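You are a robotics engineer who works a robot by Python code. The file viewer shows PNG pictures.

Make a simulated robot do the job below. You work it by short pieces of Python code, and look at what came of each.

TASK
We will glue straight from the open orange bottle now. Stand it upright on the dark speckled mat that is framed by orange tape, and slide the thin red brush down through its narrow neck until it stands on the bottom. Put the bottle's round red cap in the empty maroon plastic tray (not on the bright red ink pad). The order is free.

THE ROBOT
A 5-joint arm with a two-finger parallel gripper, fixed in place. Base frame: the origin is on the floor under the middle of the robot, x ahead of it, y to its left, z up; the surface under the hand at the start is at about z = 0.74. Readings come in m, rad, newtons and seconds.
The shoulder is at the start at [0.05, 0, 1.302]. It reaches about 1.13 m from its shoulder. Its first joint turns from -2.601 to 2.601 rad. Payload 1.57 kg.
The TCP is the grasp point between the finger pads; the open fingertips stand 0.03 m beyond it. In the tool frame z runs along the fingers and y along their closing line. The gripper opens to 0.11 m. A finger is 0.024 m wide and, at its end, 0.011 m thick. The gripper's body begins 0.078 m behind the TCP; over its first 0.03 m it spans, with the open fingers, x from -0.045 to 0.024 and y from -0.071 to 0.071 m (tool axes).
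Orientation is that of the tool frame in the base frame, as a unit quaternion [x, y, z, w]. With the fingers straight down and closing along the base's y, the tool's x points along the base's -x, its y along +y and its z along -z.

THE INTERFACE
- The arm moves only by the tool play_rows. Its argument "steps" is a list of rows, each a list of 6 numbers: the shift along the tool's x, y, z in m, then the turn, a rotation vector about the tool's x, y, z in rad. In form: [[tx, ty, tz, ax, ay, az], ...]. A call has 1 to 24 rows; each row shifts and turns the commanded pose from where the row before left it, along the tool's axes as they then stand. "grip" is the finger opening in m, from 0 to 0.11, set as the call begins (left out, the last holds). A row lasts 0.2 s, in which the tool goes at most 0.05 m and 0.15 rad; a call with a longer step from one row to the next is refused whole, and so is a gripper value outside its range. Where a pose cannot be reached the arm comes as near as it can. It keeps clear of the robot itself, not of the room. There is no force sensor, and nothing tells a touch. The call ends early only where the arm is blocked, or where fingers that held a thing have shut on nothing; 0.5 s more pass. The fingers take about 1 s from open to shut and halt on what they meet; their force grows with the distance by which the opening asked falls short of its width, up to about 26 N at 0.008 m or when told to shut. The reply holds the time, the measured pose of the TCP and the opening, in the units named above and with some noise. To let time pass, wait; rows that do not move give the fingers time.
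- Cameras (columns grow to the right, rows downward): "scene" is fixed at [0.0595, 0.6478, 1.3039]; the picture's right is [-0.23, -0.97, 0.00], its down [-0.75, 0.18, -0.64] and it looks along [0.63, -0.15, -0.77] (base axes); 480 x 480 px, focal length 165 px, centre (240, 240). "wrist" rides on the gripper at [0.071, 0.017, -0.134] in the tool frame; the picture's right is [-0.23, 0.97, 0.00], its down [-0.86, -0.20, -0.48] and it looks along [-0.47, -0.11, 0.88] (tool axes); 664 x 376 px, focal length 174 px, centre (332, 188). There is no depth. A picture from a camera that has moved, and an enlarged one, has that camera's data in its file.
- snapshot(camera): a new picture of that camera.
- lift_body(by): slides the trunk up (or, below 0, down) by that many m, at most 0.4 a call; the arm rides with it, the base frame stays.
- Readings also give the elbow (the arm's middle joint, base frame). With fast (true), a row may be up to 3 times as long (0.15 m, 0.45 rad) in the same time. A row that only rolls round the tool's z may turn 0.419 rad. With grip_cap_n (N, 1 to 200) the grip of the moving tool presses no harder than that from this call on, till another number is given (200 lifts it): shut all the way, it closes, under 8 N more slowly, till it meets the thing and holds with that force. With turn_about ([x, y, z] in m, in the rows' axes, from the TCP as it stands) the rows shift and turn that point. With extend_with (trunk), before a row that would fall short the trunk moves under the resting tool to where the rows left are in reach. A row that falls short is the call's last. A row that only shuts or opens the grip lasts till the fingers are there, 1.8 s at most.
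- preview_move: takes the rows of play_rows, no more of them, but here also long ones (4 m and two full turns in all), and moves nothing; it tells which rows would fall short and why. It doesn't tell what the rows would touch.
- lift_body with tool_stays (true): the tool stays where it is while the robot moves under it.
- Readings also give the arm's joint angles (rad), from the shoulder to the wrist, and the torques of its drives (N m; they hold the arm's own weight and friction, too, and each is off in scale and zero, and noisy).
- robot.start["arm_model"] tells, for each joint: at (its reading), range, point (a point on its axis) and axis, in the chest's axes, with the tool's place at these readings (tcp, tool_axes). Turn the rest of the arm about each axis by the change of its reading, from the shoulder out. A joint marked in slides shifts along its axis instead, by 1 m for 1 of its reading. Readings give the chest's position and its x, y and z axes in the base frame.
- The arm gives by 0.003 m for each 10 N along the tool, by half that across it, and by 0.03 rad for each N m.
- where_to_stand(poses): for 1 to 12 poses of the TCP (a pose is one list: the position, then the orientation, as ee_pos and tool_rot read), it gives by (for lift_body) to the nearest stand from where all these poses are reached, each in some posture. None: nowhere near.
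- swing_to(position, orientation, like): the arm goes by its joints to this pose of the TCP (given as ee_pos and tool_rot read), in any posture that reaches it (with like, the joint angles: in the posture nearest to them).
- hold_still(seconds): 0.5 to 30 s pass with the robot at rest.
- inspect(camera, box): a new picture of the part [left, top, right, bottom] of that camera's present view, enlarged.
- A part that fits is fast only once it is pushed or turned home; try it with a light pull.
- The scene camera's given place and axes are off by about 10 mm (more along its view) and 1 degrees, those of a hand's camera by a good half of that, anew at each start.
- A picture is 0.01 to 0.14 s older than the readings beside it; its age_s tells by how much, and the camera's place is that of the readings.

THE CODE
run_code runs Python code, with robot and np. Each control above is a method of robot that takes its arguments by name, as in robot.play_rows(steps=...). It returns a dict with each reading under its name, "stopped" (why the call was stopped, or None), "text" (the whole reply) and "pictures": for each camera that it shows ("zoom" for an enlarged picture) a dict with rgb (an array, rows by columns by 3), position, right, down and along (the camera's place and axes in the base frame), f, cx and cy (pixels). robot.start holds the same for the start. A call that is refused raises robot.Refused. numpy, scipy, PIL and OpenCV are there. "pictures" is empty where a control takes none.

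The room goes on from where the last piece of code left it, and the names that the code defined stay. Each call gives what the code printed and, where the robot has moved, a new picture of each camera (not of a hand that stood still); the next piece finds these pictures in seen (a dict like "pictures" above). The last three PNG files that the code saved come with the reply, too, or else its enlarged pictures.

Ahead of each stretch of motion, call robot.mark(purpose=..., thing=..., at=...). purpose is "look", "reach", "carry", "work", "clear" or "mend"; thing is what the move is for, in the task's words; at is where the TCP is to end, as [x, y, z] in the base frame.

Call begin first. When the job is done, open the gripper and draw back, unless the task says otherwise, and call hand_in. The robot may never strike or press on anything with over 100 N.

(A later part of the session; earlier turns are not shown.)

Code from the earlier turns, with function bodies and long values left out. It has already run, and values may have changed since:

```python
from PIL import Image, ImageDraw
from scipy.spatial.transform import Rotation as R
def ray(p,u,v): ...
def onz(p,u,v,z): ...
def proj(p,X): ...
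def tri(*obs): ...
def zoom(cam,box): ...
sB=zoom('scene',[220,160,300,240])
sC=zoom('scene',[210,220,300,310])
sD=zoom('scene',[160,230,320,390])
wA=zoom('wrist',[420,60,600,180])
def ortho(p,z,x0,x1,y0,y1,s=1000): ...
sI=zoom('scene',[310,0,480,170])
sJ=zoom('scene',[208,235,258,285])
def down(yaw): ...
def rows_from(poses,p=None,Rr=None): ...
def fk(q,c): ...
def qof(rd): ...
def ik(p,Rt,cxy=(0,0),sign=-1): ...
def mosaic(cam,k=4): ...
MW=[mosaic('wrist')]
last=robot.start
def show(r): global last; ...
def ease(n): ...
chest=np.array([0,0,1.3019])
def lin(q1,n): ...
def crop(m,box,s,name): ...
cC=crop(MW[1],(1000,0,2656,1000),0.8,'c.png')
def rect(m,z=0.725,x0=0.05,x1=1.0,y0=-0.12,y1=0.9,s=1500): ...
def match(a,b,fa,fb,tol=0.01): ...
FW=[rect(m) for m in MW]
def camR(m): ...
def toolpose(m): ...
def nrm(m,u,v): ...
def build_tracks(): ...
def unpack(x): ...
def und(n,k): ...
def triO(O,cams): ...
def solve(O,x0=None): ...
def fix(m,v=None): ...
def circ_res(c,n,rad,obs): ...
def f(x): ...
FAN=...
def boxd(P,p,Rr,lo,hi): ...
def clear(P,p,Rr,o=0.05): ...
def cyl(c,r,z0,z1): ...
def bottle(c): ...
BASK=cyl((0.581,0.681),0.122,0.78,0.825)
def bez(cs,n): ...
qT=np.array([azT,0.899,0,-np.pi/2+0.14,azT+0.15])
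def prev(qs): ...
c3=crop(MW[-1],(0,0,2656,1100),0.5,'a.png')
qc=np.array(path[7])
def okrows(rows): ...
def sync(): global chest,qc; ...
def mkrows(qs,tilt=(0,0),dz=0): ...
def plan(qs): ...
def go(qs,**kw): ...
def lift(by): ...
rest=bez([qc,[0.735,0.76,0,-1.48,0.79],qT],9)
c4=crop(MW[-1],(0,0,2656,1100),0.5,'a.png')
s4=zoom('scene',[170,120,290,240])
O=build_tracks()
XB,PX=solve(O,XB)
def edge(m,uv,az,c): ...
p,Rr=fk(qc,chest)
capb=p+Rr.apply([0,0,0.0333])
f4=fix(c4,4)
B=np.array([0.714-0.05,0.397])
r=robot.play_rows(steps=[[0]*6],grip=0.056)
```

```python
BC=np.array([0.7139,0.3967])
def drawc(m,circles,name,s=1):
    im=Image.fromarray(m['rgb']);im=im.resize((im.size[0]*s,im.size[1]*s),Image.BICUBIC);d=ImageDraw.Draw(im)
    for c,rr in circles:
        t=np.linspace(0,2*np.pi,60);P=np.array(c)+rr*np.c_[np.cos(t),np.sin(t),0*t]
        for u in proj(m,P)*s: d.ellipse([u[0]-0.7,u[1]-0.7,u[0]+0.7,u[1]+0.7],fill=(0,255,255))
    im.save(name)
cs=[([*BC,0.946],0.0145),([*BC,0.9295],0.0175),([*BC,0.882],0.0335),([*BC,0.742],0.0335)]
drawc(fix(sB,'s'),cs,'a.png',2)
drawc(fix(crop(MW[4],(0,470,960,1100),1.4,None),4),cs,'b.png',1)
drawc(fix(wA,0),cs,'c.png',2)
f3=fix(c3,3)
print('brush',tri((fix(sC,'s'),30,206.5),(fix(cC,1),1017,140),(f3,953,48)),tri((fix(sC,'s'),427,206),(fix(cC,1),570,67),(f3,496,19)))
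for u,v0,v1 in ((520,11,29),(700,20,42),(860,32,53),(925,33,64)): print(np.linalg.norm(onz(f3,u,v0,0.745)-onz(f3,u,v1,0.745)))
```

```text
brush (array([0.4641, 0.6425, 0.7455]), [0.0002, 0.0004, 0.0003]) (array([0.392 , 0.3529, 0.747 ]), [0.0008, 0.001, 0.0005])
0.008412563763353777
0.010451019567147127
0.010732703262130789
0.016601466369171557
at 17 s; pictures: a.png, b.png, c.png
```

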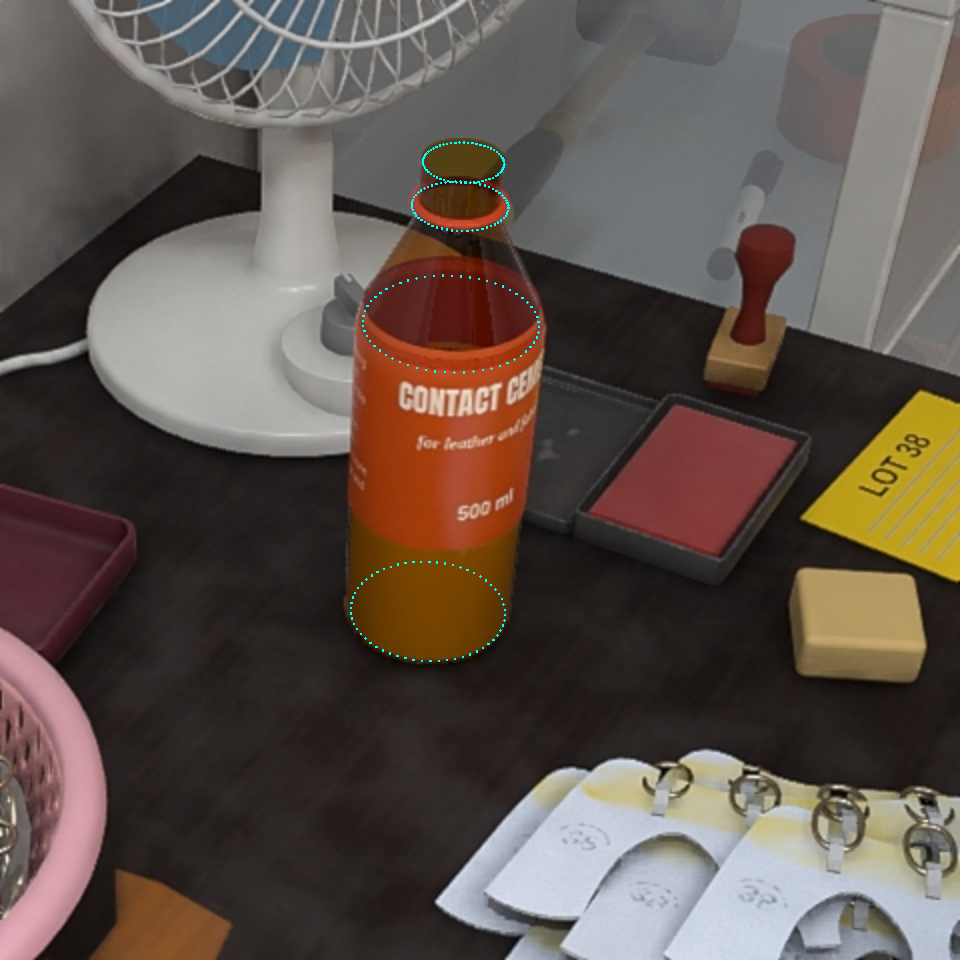

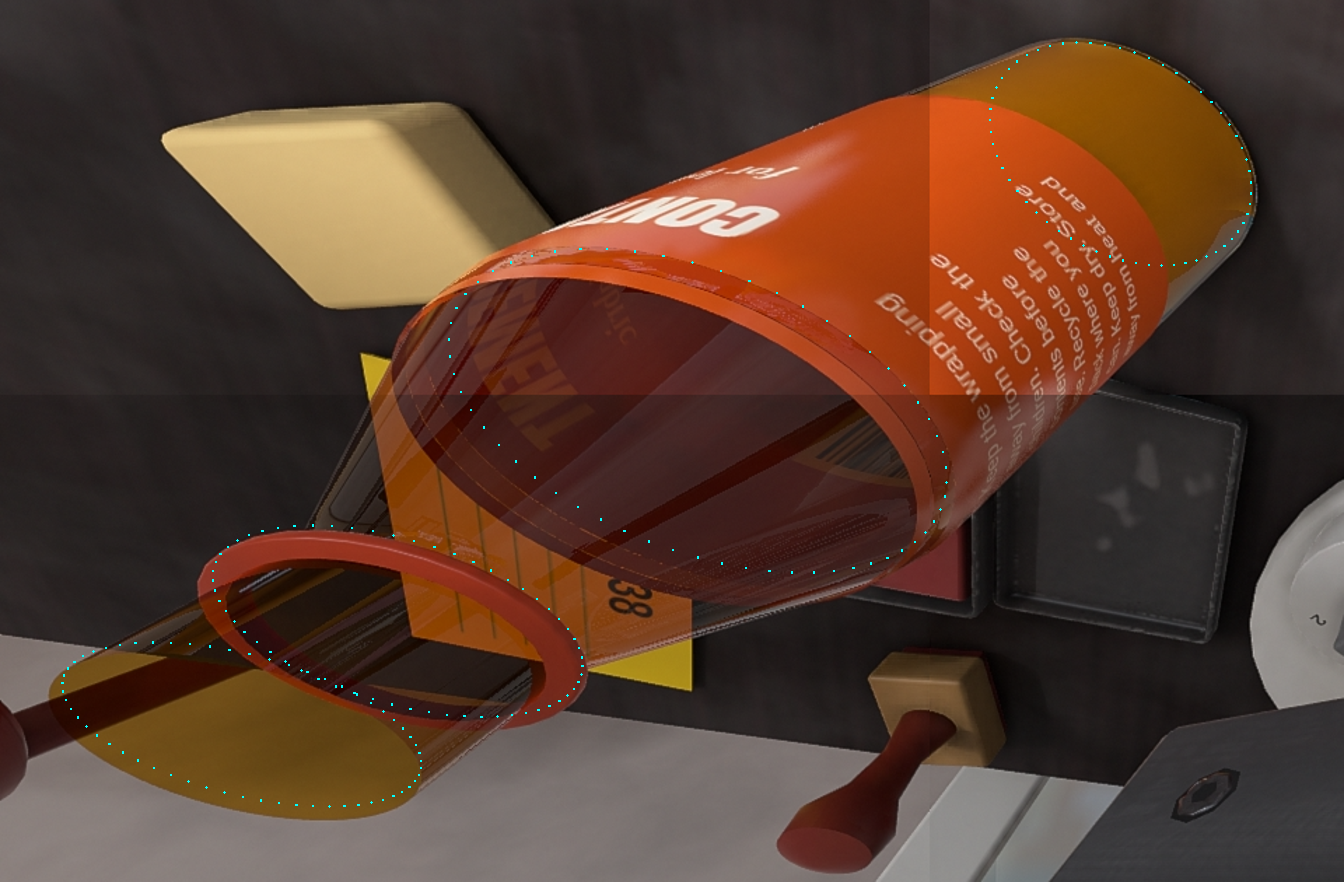

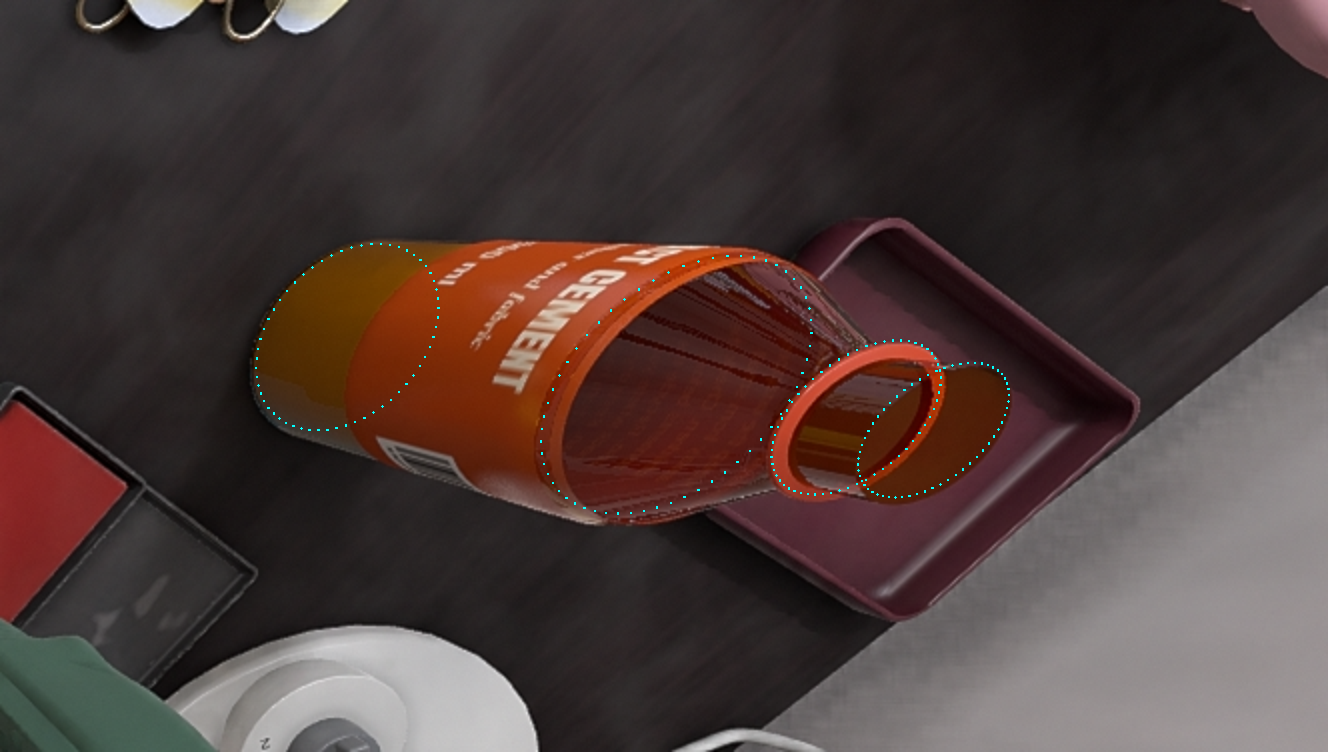

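```python
BC=np.array([0.7145,0.3967])
robot.mark(purpose='clear',thing='round red cap',at=[0.772,0.584,1.004])
lift(0.225)
qB,_=ik([*BC,1.0],down(0.25))
robot.mark(purpose='reach',thing='open orange bottle',at=[0.7145,0.3967,0.885])
pth=bez([qc,[0.63,0.79,0,-1.55,0.55],qB],8)
print(np.min([[clear(P,*fk(q,chest),o=0.1).min() for P in (FAN,bottle(BC),BASK)] for q in pth],0))
r=go(pth,grip=0.102)
MW.append(mosaic('wrist'));FW.append(rect(MW[-1]))
O=build_tracks();XB,PX=solve(O,XB)
c5=crop(MW[-1],(1000,450,1700,950),1.8,None)
cs=[([*BC,0.947],0.015),([*BC,0.930],0.0178),([*BC,0.876],0.0355),([*BC,0.742],0.0355)]
drawc(fix(c5,5),cs,'a.png')
```

```text
None 20.1 [0.7731, 0.5846, 1.0034] [0.076, 0.995, 0.048, 0.053] open 0.0558 q [ 0.681  0.895 -0.002 -1.428  0.833] chest [-0.001, -0.0005, 1.2388] tq [0.4, 0.04, 0.05, 0.18, 0.01, 0.11, -0.01]
[0.0755 0.0222 0.1575]
  plan (0, 0) [-0.0015 -0.0008 -0.      0.0007  0.0015]
None 22.4 [0.7143, 0.3964, 1.0009] [-0.127, 0.992, -0.001, 0.001] open 0.1023 q [ 0.539  0.775 -0.002 -1.573  0.283] chest [-0.001, -0.0006, 1.2385] tq [-0.24, 0.04, 0.06, 0.12, -0.08, -0.06, 0.04]
  aimed [0.7135 0.3962 1.0009] [ 0.5383  0.7738  0.     -1.5708  0.2883]
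n 883 rms 0.2783293389477495 
fing [ 0.8 -1.2 -1.5 -0.5  1.3  0.9  0.4 -1.3 -1.1 -0.6  1.1  0.5  0.4  2.   0.5 -0.   0.1 -0.7  0.1 -0.9  1.5 -0.3]
[ 0.0007 -0.0012 -0.0029 -0.0034  0.0047 -0.0072] [ 0.0152 -0.0172 -0.0053  0.0066 -0.0122 -0.0068] [-0.0027 -0.0002 -0.0019 -0.0001]
[[-0.0001 -0.0003  0.0007 -0.0001 -0.      0.    ]
 [-0.0001  0.0002 -0.     -0.0007 -0.0008 -0.0007]
 [ 0.0006  0.0007 -0.0003  0.0004  0.001   0.0002]
 [-0.0005  0.0003 -0.0001 -0.001   0.001  -0.0003]
 [-0.0002 -0.0001  0.     -0.0005 -0.0003  0.0008]
 [ 0.0003 -0.0009 -0.0003  0.0014  0.0002  0.0004]]
at 22 s; pictures: scene, wrist, a.png
```

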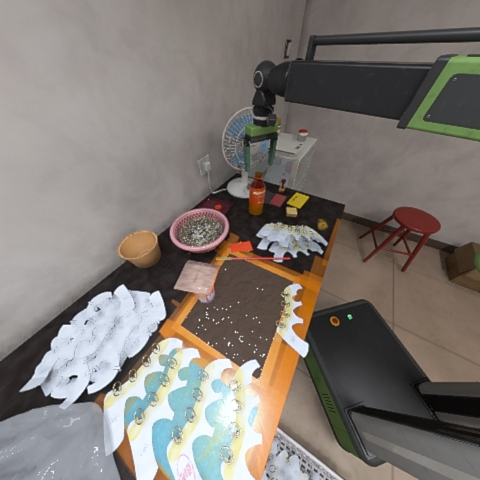

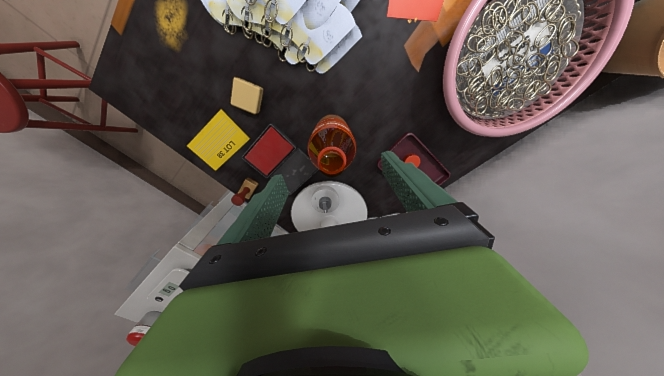

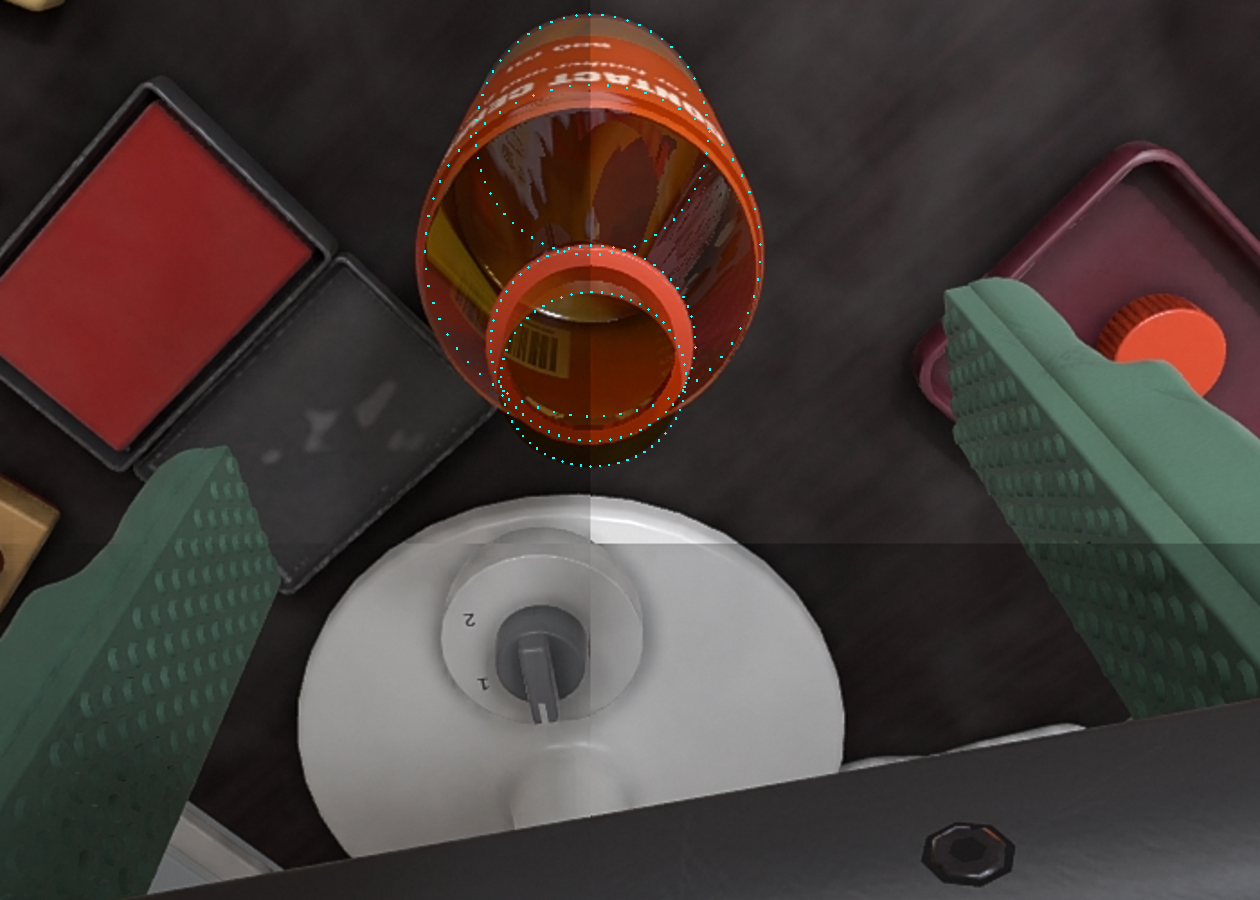

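```python
robot.mark(purpose='reach',thing='open orange bottle',at=[0.7145,0.3967,0.884])
lift(-0.117)
r=robot.play_rows(steps=[[0]*6],grip=0.0,grip_cap_n=22);show(r);sync()
zg=last['ee_pos'][2];cg=chest[2]
z1=zoom('wrist',[230,100,430,250]);z3=zoom('scene',[210,130,310,230])
```

```text
None 24.2 [0.7139, 0.3972, 0.8838] [-0.127, 0.992, -0.002, 0.001] open 0.1023 q [ 0.539  0.775 -0.003 -1.573  0.284] chest [0.0008, -0.0003, 1.1214] tq [-0.11, 0.06, 0.05, 0.19, 0.0, -0.03, 0.0]
None 25.5 [0.7149, 0.397, 0.8837] [-0.127, 0.992, -0.002, 0.001] open 0.0716 q [ 0.539  0.775 -0.003 -1.571  0.284] chest [0.0008, -0.0004, 1.1219] tq [0.0, 0.05, 0.06, -0.34, 0.16, -0.02, -0.01]
at 26 s; pictures: scene, wrist, 322_zoom.png, 323_zoom.png
```

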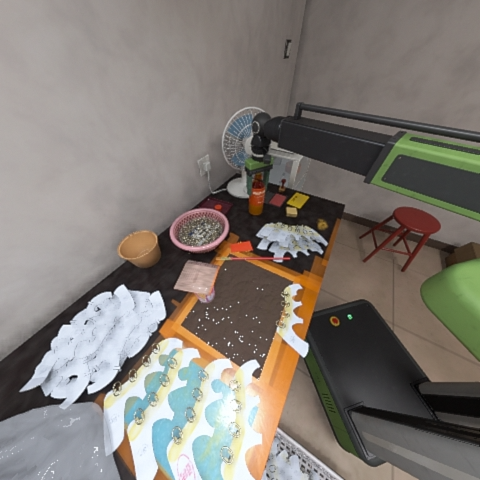

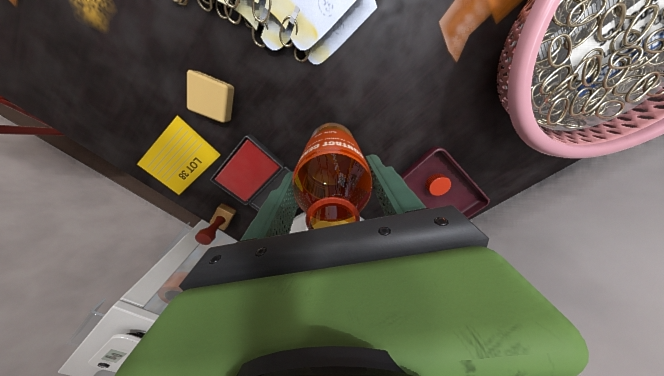

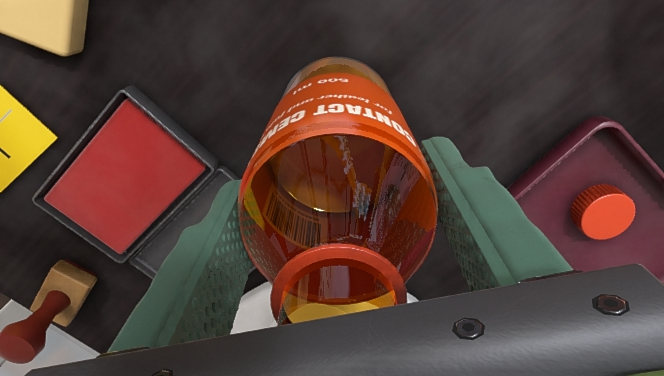

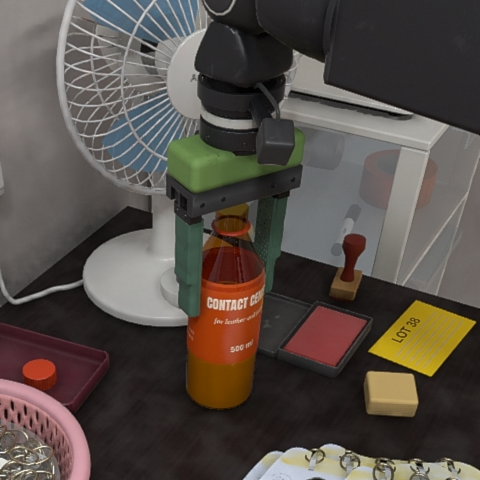

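```python
MC_=np.array([0.274,0.577])
robot.mark(purpose='carry',thing='open orange bottle',at=[0.274,0.577,0.886])
lift(0.075)
z1=zoom('wrist',[230,100,430,250]);Image.fromarray(z1['rgb']).save('b.png')
assert last['opening']>0.066
p0,_=fk(qc,chest)
def ease2(n):
    t=np.arange(1,n+1)/n
    return 0.15*t+0.85*(0.5-0.5*np.cos(np.pi*t))
pth=[ik([*(p0[:2]*(1-s)+MC_*s+np.array([-0.386,-0.922])*0.06*s*(1-s)),1.0],down(0.25+0.85*s),chest[:2])[0] for s in ease2(18)]
print(np.array(pth)[:,1])
r=go(pth)
MW.append(mosaic('wrist'));FW.append(rect(MW[-1]))
c6=crop(MW[-1],(0,0,2656,1100),0.5,'a.png')
z3=zoom('scene',[160,180,330,350]);Image.fromarray(z3['rgb']).resize((960,960)).save('c.png')
```

```text
None 26.9 [0.714, 0.3977, 0.9604] [-0.127, 0.992, -0.002, 0.001] open 0.0716 q [ 0.539  0.775 -0.003 -1.573  0.284] chest [-0.0005, -0.0003, 1.198] tq [-0.04, 0.05, 0.06, 0.25, -0.07, 0.03, 0.03]
[0.7695 0.7605 0.7479 0.7324 0.7149 0.6963 0.6779 0.6606 0.6455 0.6332 0.6241 0.6182 0.6153 0.6146 0.6154 0.6169 0.6184 0.6194]
  plan (0.003, 0.003) [-0.0008 -0.      0.0007  0.0015  0.0022]
None 31.0 [0.2734, 0.5796, 0.9593] [-0.522, 0.853, -0.003, 0.0] open 0.0716 q [ 1.204  0.621 -0.005 -1.574  0.106] chest [-0.0007, -0.0002, 1.1979] tq [0.45, 0.03, 0.05, -0.25, 0.06, 0.0, 0.0]
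  aimed [0.274  0.577  0.9601] [ 1.2001  0.6194  0.     -1.5708  0.1001]
at 31 s; pictures: scene, wrist, b.png, a.png, c.png
```

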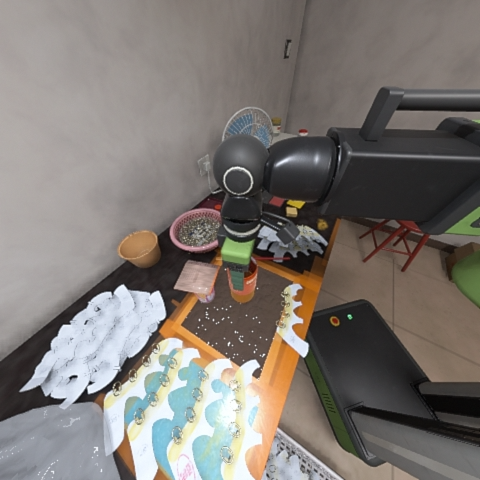

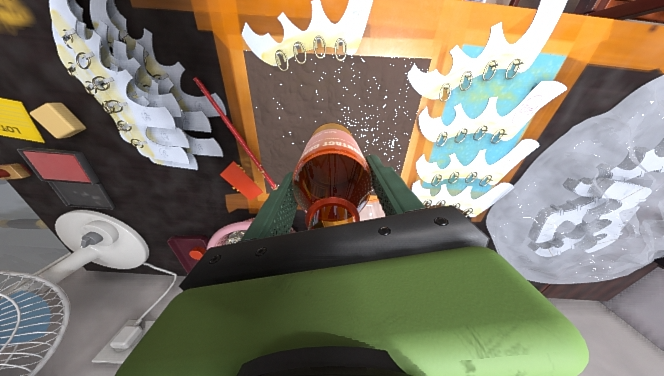

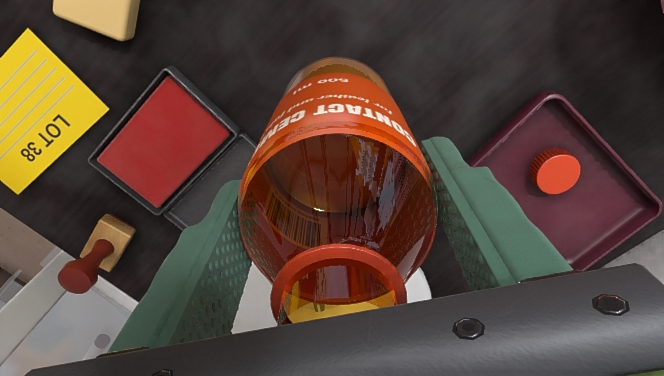

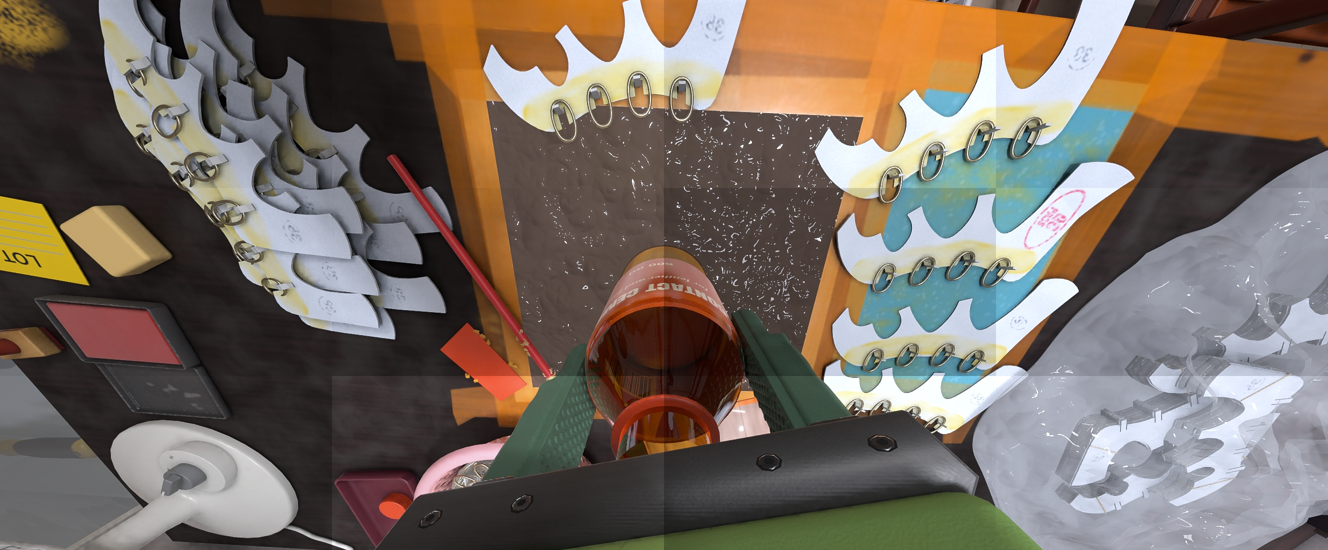

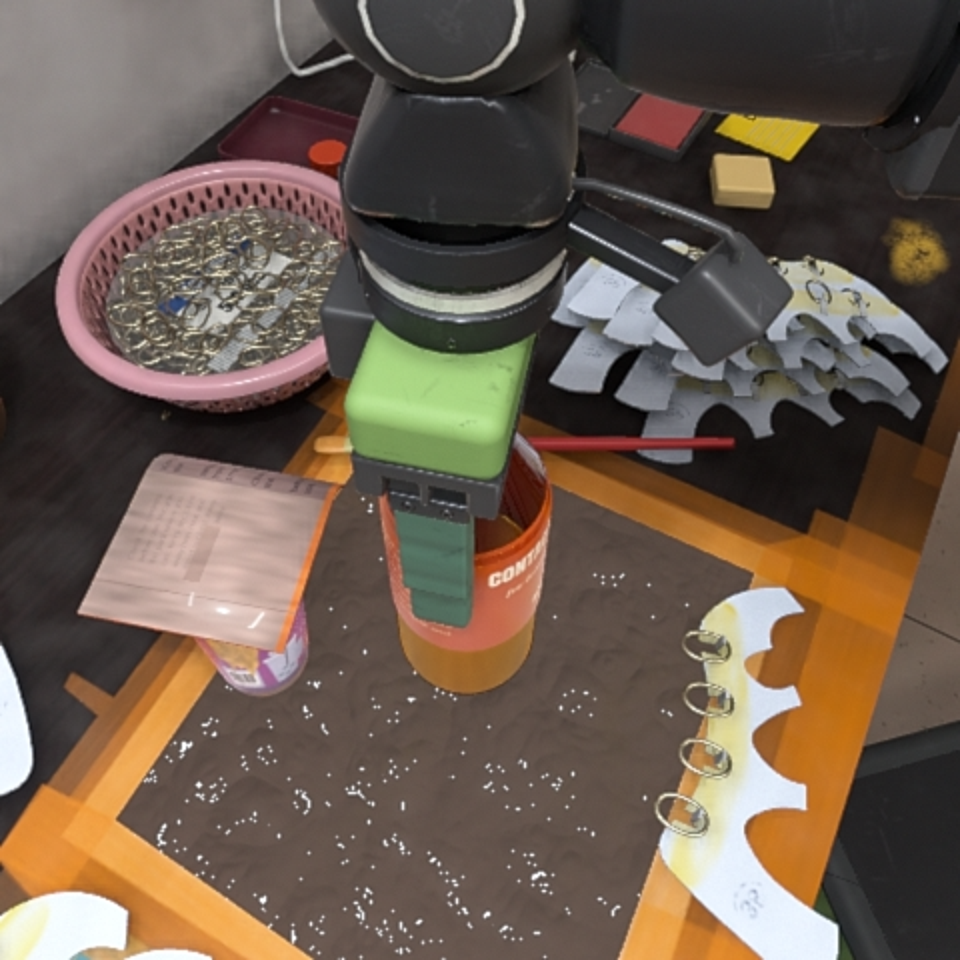

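```python
O=build_tracks();XB,PX=solve(O,XB)
m1=tri((fix(c6,6),864,117),(fix(sD,'s'),296,449));m2=tri((fix(c3,3),856,103),(fix(cC,1),895,188),(fix(sJ,'s'),207,175));print(m1,m2)
assert abs(m1[0][2]-0.741)<0.005 and abs(m2[0][2]-0.741)<0.003
robot.mark(purpose='carry',thing='open orange bottle',at=[0.274,0.579,0.884])
print(cg-chest[2],zg-last['ee_pos'][2])
lift(-0.0755)
z1=zoom('wrist',[230,100,430,250]);z3=zoom('scene',[200,250,290,340])
```

```text
n 1056 rms 0.2839680492003865 
fing [ 0.8 -1.3 -1.4 -0.4  1.4  0.8  0.4 -1.4 -0.9 -0.5  1.1  0.3  0.5  2.   0.4 -0.1 -0.  -0.7  0.  -1.   1.4 -0.5]
[ 0.001  -0.0011 -0.0025 -0.0022  0.0025 -0.008 ] [ 0.0128 -0.0169 -0.0075  0.0053 -0.0165 -0.0068] [-0.0015 -0.0002 -0.0034  0.0002]
[[-0.0002 -0.0002  0.0009  0.0001 -0.      0.0001]
 [-0.0002  0.0002 -0.0002 -0.0008 -0.0007 -0.0007]
 [ 0.0008  0.0005 -0.0002  0.0004  0.0007  0.0002]
 [-0.0006  0.0001 -0.0004 -0.0008  0.0006 -0.0002]
 [-0.0002  0.0001 -0.     -0.0001  0.0003  0.0012]
 [ 0.0001 -0.0007 -0.0004  0.0008  0.0005  0.0004]
 [ 0.0003  0.0002  0.0003  0.0004 -0.0008 -0.0002]]
(array([0.0681, 0.5875, 0.7413]), [0.0004, 0.0004]) (array([0.481 , 0.5815, 0.739 ]), [0.0002, 0.0005, 0.0004])
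-0.07600000000000007 -0.0756
None 32.5 [0.273, 0.5805, 0.8853] [-0.522, 0.853, -0.003, 0.0] open 0.0715 q [ 1.204  0.623 -0.003 -1.574  0.106] chest [-0.0008, 0.001, 1.1221] tq [-0.35, 0.04, 0.06, -0.51, -0.03, -0.06, 0.03]
at 33 s; pictures: scene, wrist, 402_zoom.png, 403_zoom.png
```

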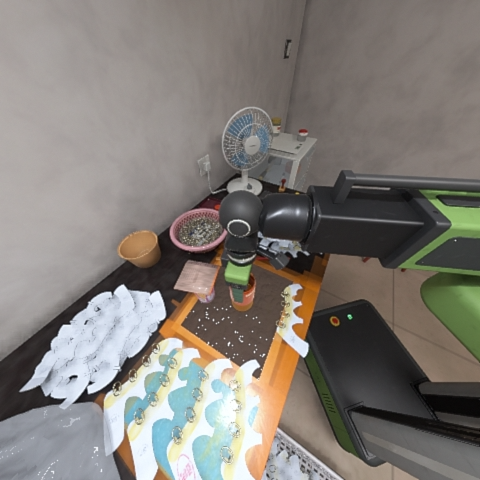

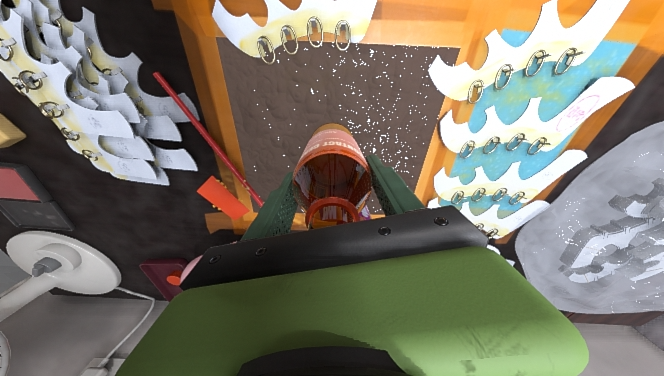

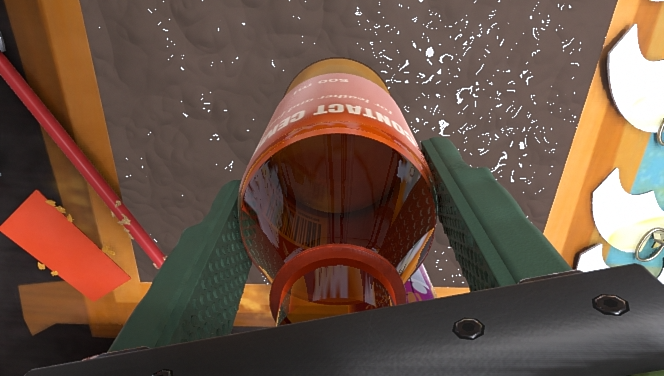

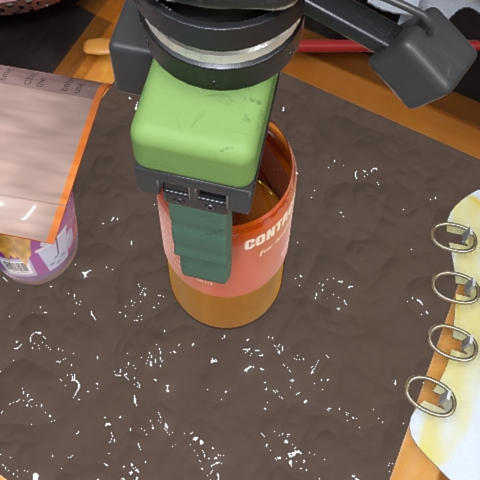

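```python
robot.mark(purpose='clear',thing='open orange bottle',at=[0.273,0.58,1.0])
r=robot.play_rows(steps=[[0]*6],grip=0.1);show(r);sync()
assert last['opening']>0.095
lift(0.115)
MW.append(mosaic('wrist'));FW.append(rect(MW[-1]))
O=build_tracks();XB,PX=solve(O,XB)
c7=crop(MW[-1],(1000,450,1700,950),1.8,None)
BC2=np.array([0.273,0.5805])
cs=[([*BC2,0.947],0.015),([*BC2,0.930],0.0178),([*BC2,0.876],0.0355),([*BC2,0.742],0.0355)]
drawc(fix(c7,7),cs,'a.png')
ortho(fix(MW[3],3),0.743,0.33,0.53,0.30,0.50,4500).save('b.png')
print('brush',tri((fix(sC,'s'),30,206.5),(fix(cC,1),1017,140),(fix(c3,3),953,48)),tri((fix(sC,'s'),427,206),(fix(cC,1),570,67),(fix(c3,3),496,19),(fix(c6,6),391,157)))
```

```text
None 33.3 [0.2739, 0.5786, 0.883] [-0.522, 0.853, 0.0, 0.004] open 0.1004 q [ 1.203  0.619 -0.003 -1.566  0.106] chest [-0.0003, 0.0008, 1.1206] tq [-0.34, 0.04, 0.05, -0.21, 0.0, -0.03, 0.01]
None 35.1 [0.2736, 0.5794, 0.999] [-0.522, 0.853, 0.0, 0.004] open 0.1004 q [ 1.203  0.619 -0.003 -1.566  0.106] chest [0.0005, -0.0002, 1.2361] tq [0.2, 0.04, 0.05, -0.24, 0.01, 0.0, -0.02]
n 1558 rms 0.3040438177814592 
fing [ 0.9 -1.2 -1.5 -0.4  1.4  0.8  0.5 -1.4 -1.  -0.5  1.2  0.4  0.4  2.1  0.3 -0.  -0.1 -0.7  0.  -1.   1.4 -0.5]
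[ 0.001  -0.0009 -0.0026 -0.0012  0.0027 -0.0073] [ 0.0133 -0.0162 -0.0082  0.0044 -0.0166 -0.0076] [-0.0019 -0.0003 -0.0032  0.0008]
[[-0.0003 -0.0002  0.001   0.0005 -0.0001  0.0003]
 [-0.0003  0.0003 -0.0001 -0.0004 -0.0008 -0.0005]
 [ 0.0007  0.0004 -0.0003  0.0009  0.0007  0.0004]
 [-0.0006  0.0002 -0.0006 -0.0006 -0.     -0.0002]
 [-0.0001  0.0001 -0.0003  0.0001 -0.0004  0.0013]
 [ 0.0002 -0.0006 -0.0006  0.0009  0.0008  0.0006]
 [ 0.0005  0.0006 -0.0001 -0.0002 -0.0003 -0.0003]
 [-0.0001 -0.0008  0.001  -0.0014 -0.0016 -0.0009]]
brush (array([0.4643, 0.6418, 0.7448]), [0.0002, 0.0005, 0.0004]) (array([0.3924, 0.3529, 0.7459]), [0.0007, 0.0007, 0.0007, 0.0005])
at 35 s; pictures: scene, wrist, a.png, b.png
```

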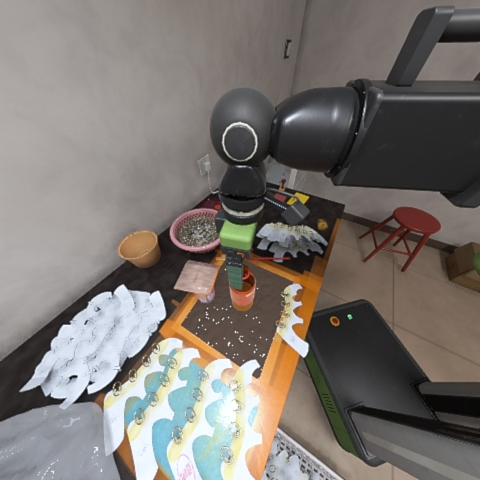

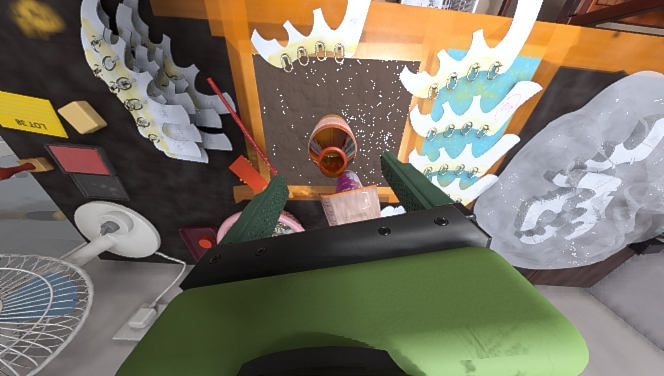

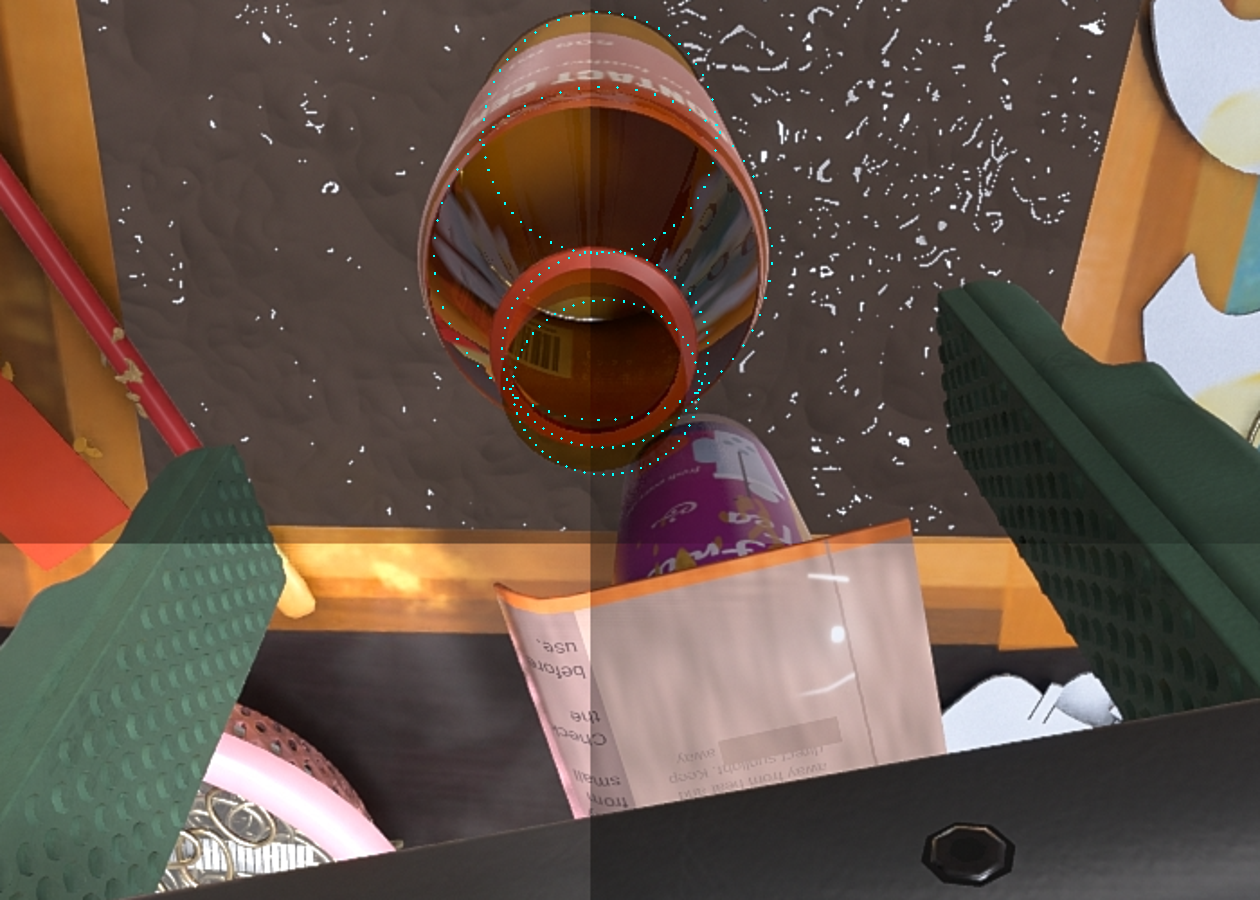

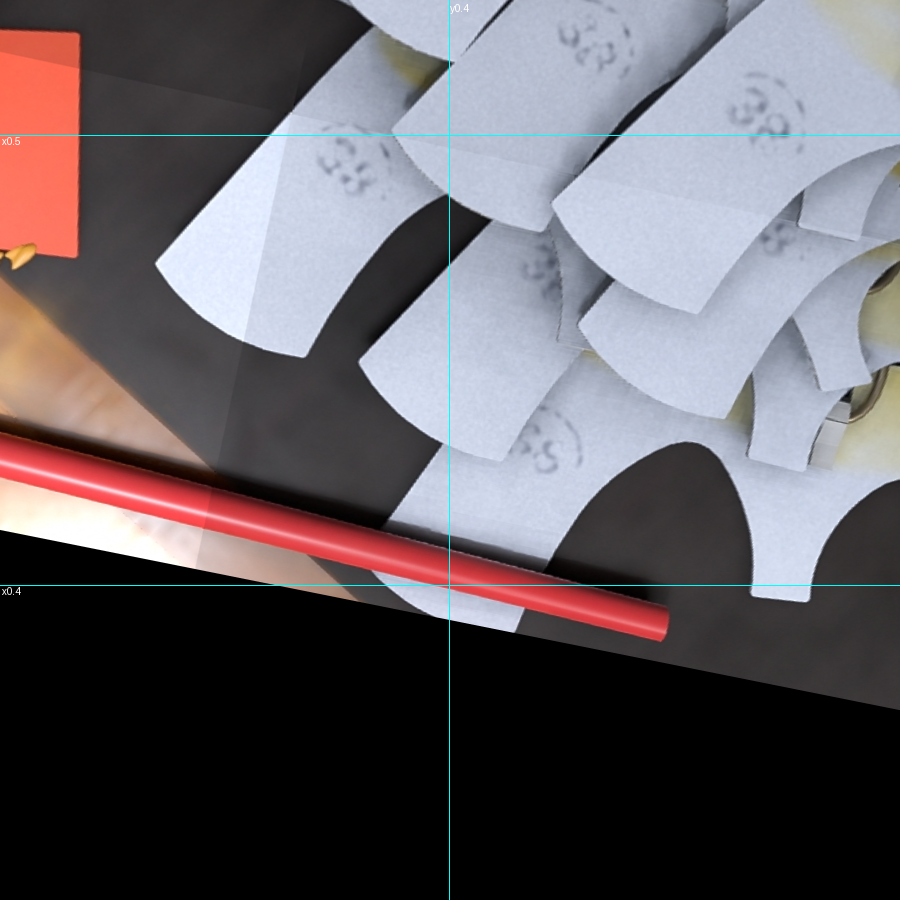

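```python
BT=np.array([0.4643,0.6418,0.7448]);BE=np.array([0.3924,0.3529,0.7459]);bd=(BT-BE)/np.linalg.norm(BT-BE);print(np.linalg.norm(BT-BE))
G=BE+0.042*bd;byaw=np.arctan2(bd[1],bd[0])
qG,_=ik([*G[:2],1.0],down(byaw));print(G,qG)
robot.mark(purpose='reach',thing='thin red brush',at=[float(G[0]),float(G[1]),0.773])
r=go(lin(qG,8),grip=0.025)
MW.append(mosaic('wrist'));FW.append(rect(MW[-1]))
sN=zoom('scene',[205,245,285,325])
lift(-0.205)
MW.append(mosaic('wrist'));FW.append(rect(MW[-1]))
O=build_tracks();XB,PX=solve(O,XB)
c8=crop(MW[8],(1100,350,1600,900),1.8,'a.png')
c9=crop(MW[9],(1100,400,1600,950),1.8,'b.png')
s9=zoom('scene',[240,205,320,285]);Image.fromarray(s9['rgb']).resize((960,960),Image.BICUBIC).save('c.png')
```

```text
0.297714678845367
[0.4025 0.3937 0.7457] [ 0.8406  0.5284  0.     -1.5708 -0.4863]
  plan (0, 0) [-0.0015 -0.0008 -0.      0.0007  0.0015]
None 37.3 [0.4027, 0.3944, 0.9985] [-0.615, 0.789, 0.0, 0.0] open 0.0251 q [ 0.841  0.529  0.    -1.573 -0.483] chest [0.0005, -0.0002, 1.2356] tq [-0.35, 0.05, 0.06, -0.13, -0.08, -0.07, 0.04]
  aimed [0.403  0.3935 0.9982] [ 0.8406  0.5284  0.     -1.5708 -0.4863]
None 40.2 [0.4024, 0.3944, 0.7944] [-0.614, 0.789, -0.001, -0.001] open 0.0251 q [ 0.841  0.529 -0.002 -1.573 -0.483] chest [-0.0006, -0.0005, 1.0319] tq [-0.35, 0.04, 0.05, -0.32, 0.0, -0.02, 0.05]
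n 1699 rms 0.3228919540301711 
fing [ 1.  -1.1 -1.5 -0.3  1.5  0.9  0.6 -1.3 -1.  -0.4  1.3  0.4  0.4  2.1  0.3 -0.1 -0.1 -0.7  0.  -1.   1.4 -0.5]
[ 0.0011 -0.0009 -0.0026 -0.0012  0.0025 -0.0072] [ 0.0138 -0.0164 -0.0088  0.0044 -0.0163 -0.0074] [-0.0013 -0.0002 -0.0017  0.001 ]
[[-0.0003 -0.0003  0.0011  0.0004  0.0002  0.0004]
 [-0.0004  0.0003 -0.0001 -0.0004 -0.0006 -0.0004]
 [ 0.0006  0.0004 -0.0002  0.0008  0.0006  0.0005]
 [-0.0007  0.0002 -0.0005 -0.0005  0.0002  0.    ]
 [-0.0002  0.0002 -0.0001  0.0004 -0.0004  0.0015]
 [ 0.0002 -0.0006 -0.0005  0.001   0.001   0.0007]
 [ 0.0003  0.0008 -0.0001 -0.0003 -0.     -0.0002]
 [-0.0003 -0.0006  0.001  -0.0016 -0.0012 -0.0008]
 [ 0.0011  0.0002 -0.0009  0.0002 -0.0017  0.0003]
 [-0.0003 -0.0004  0.0004  0.0007  0.0005 -0.0015]]
at 40 s; pictures: scene, wrist, a.png, b.png, c.png
```

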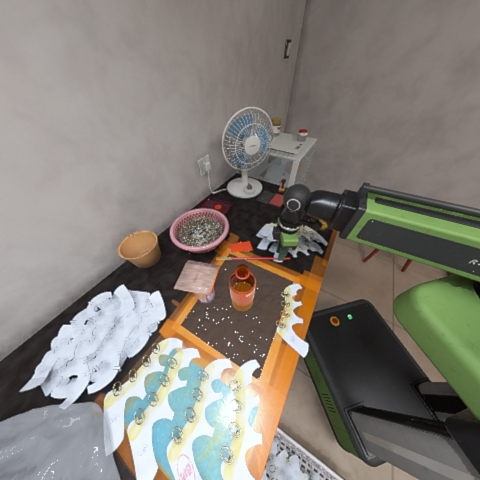

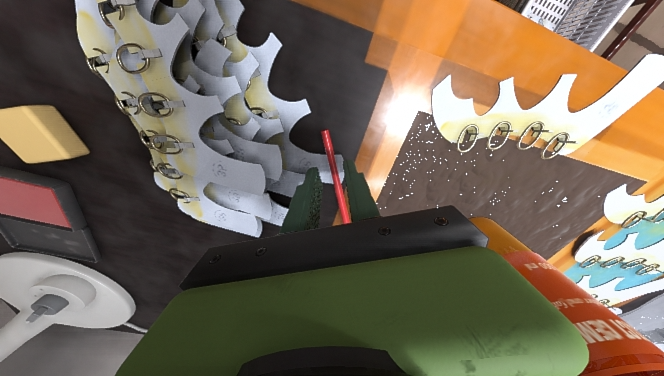

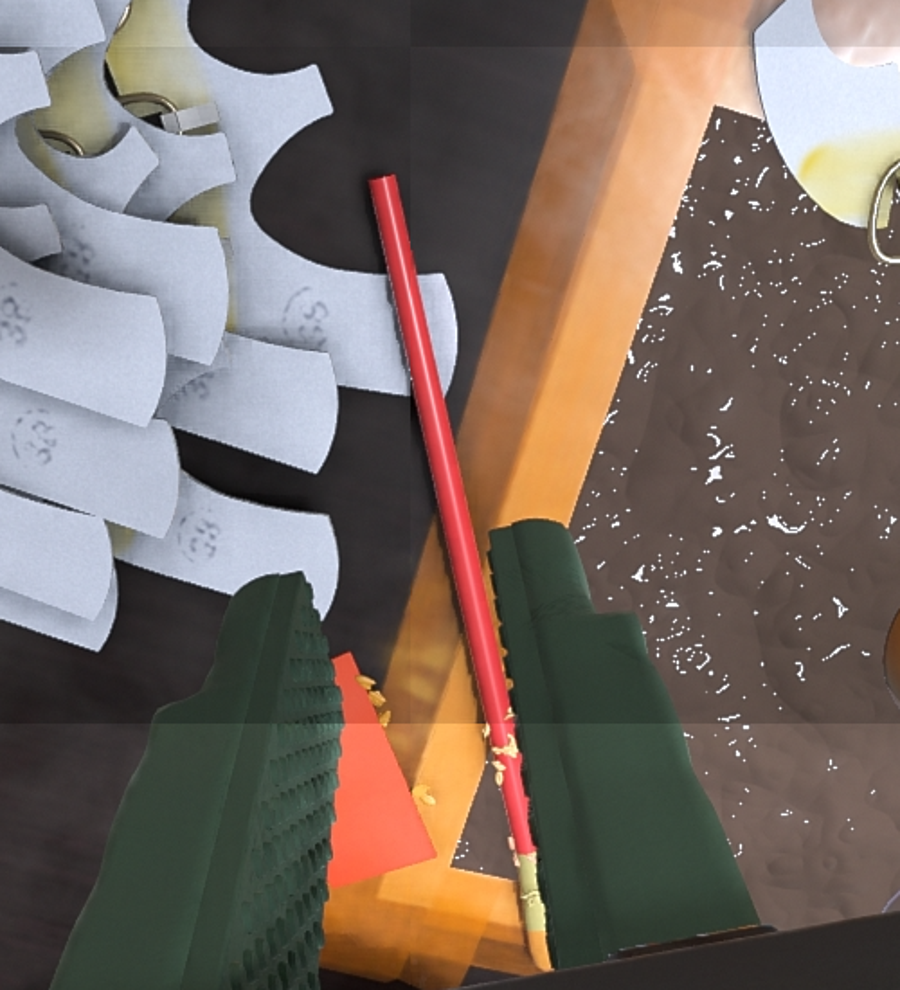

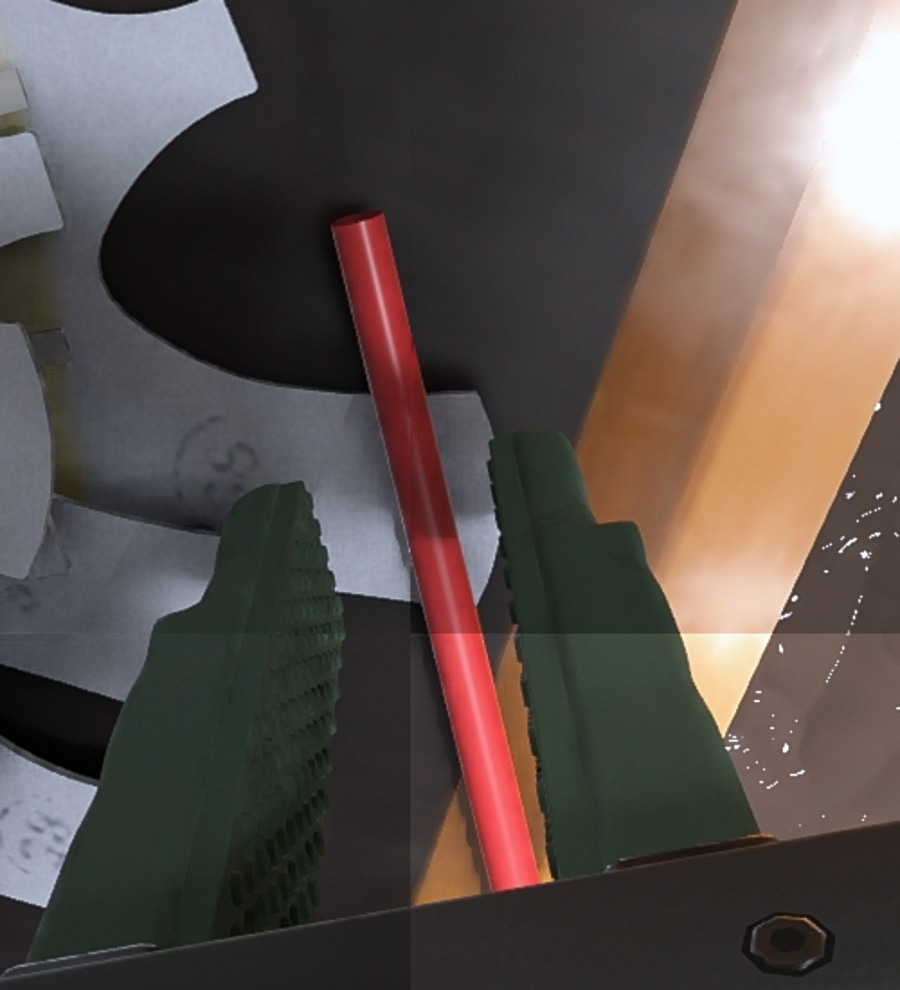

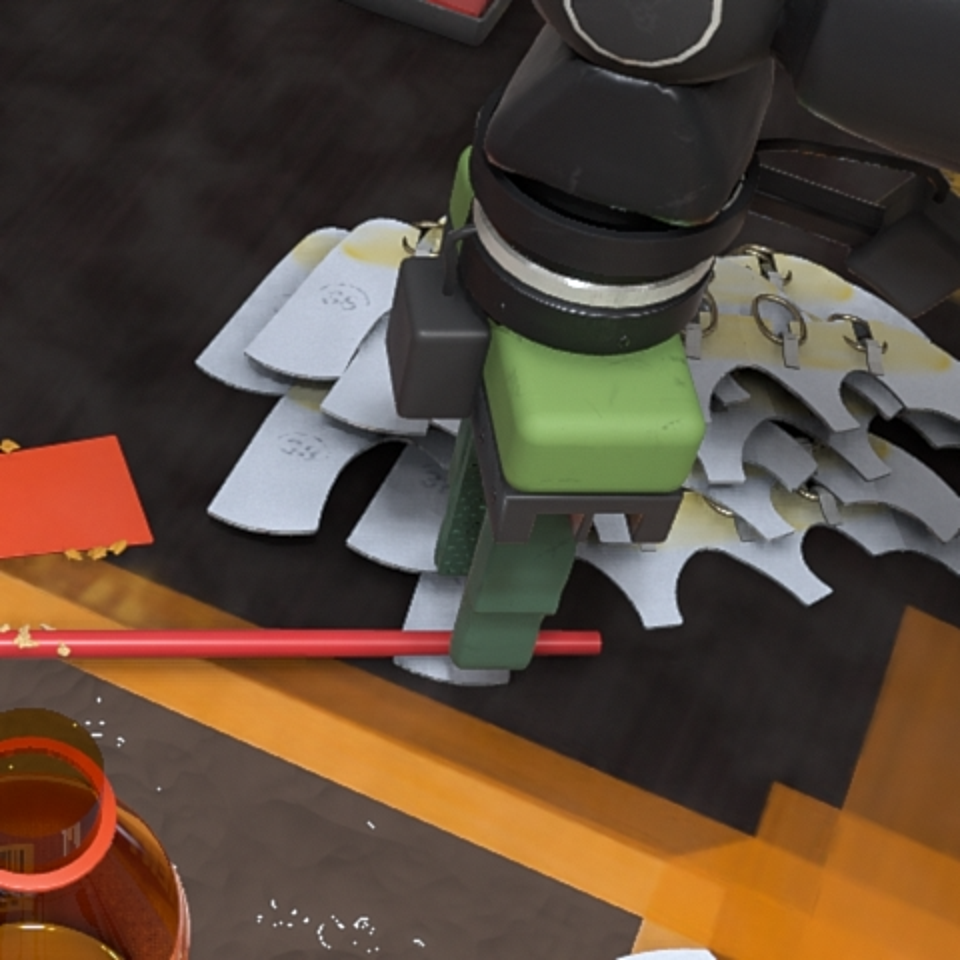

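```python
f8=fix(c8,8);f9=fix(c9,9);fs9=fix(s9,'s');tp,tR=unpack(XB)[1][9]
e=tri((f8,383,177),(f9,358,219),(fs9,300,321.5),(fix(c3,3),496,19),(fix(c6,6),391,157));print('end',e,tR.inv().apply(e[0]-tp))
e=tri((f8,443,274),(f9,476,392),(fs9,253.5,341.5));print('upper corner',e,tR.inv().apply(e[0]-tp))
e=tri((f8,332,112),(f9,257,87),(fs9,323,313.5));print('upper tooth',e,tR.inv().apply(e[0]-tp))
e=tri((f8,318,473),(fs9,173,273));print('2nd upper',e,tR.inv().apply(e[0]-tp));print(tR.inv().apply(onz(f8,329,353,e[0][2])-tp))
for u in [(358,219),(434,540),(517,886)]:print(tR.inv().apply(onz(f9,*u,0.746)-tp))
print(np.linalg.norm(onz(f9,408,545,0.746)-onz(f9,457,534,0.746)),tp)
```

```text
end (array([0.3919, 0.3531, 0.7463]), [0.0004, 0.0003, 0.0004, 0.0009, 0.0005]) [0.0418 0.0012 0.048 ]
upper corner (array([0.3885, 0.386 , 0.7388]), [0.0001, 0.0001, 0.0]) [0.0108 0.0126 0.0554]
upper tooth (array([0.397 , 0.3321, 0.7404]), [0.0001, 0.0002, 0.0001]) [ 0.0608 -0.0089  0.054 ]
2nd upper (array([0.4501, 0.421 , 0.7464]), [0.0001, 0.0001]) [-0.0383 -0.0385  0.0477]
[-0.0028 -0.0259  0.0478]
[0.0415 0.0013 0.0483]
[-0.0096  0.0013  0.0482]
[-0.0824  0.0016  0.048 ]
0.008112616063150106 [0.4033 0.3935 0.7942]
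at 40 s; pictures: none, as the robot has not moved
```

```python
robot.mark(purpose='reach',thing='thin red brush',at=[0.4025,0.394,0.7724])
lift(-0.022)
r=robot.play_rows(steps=[[0]*6],grip=0.0,grip_cap_n=20);show(r);sync()
zb0=zoom('wrist',[270,110,390,230]);zs0=zoom('scene',[210,215,300,305])
Image.fromarray(zb0['rgb']).resize((1328,752),Image.BICUBIC).save('a.png');Image.fromarray(zs0['rgb']).resize((960,960),Image.BICUBIC).save('b.png')
```

```text
None 41.0 [0.4016, 0.3941, 0.7723] [-0.614, 0.789, -0.002, 0.001] open 0.0251 q [ 0.843  0.53  -0.003 -1.571 -0.482] chest [0.0, -0.0, 1.009] tq [-0.36, 0.05, 0.05, -1.39, 0.05, -0.34, 0.02]
None 42.4 [0.4018, 0.395, 0.7721] [-0.615, 0.789, -0.001, 0.001] open 0.0075 q [ 0.843  0.53  -0.003 -1.573 -0.482] chest [0.0002, 0.0003, 1.0091] tq [1.03, 0.05, 0.06, -0.06, -0.41, 0.06, -0.05]
at 42 s; pictures: scene, wrist, a.png, b.png
```

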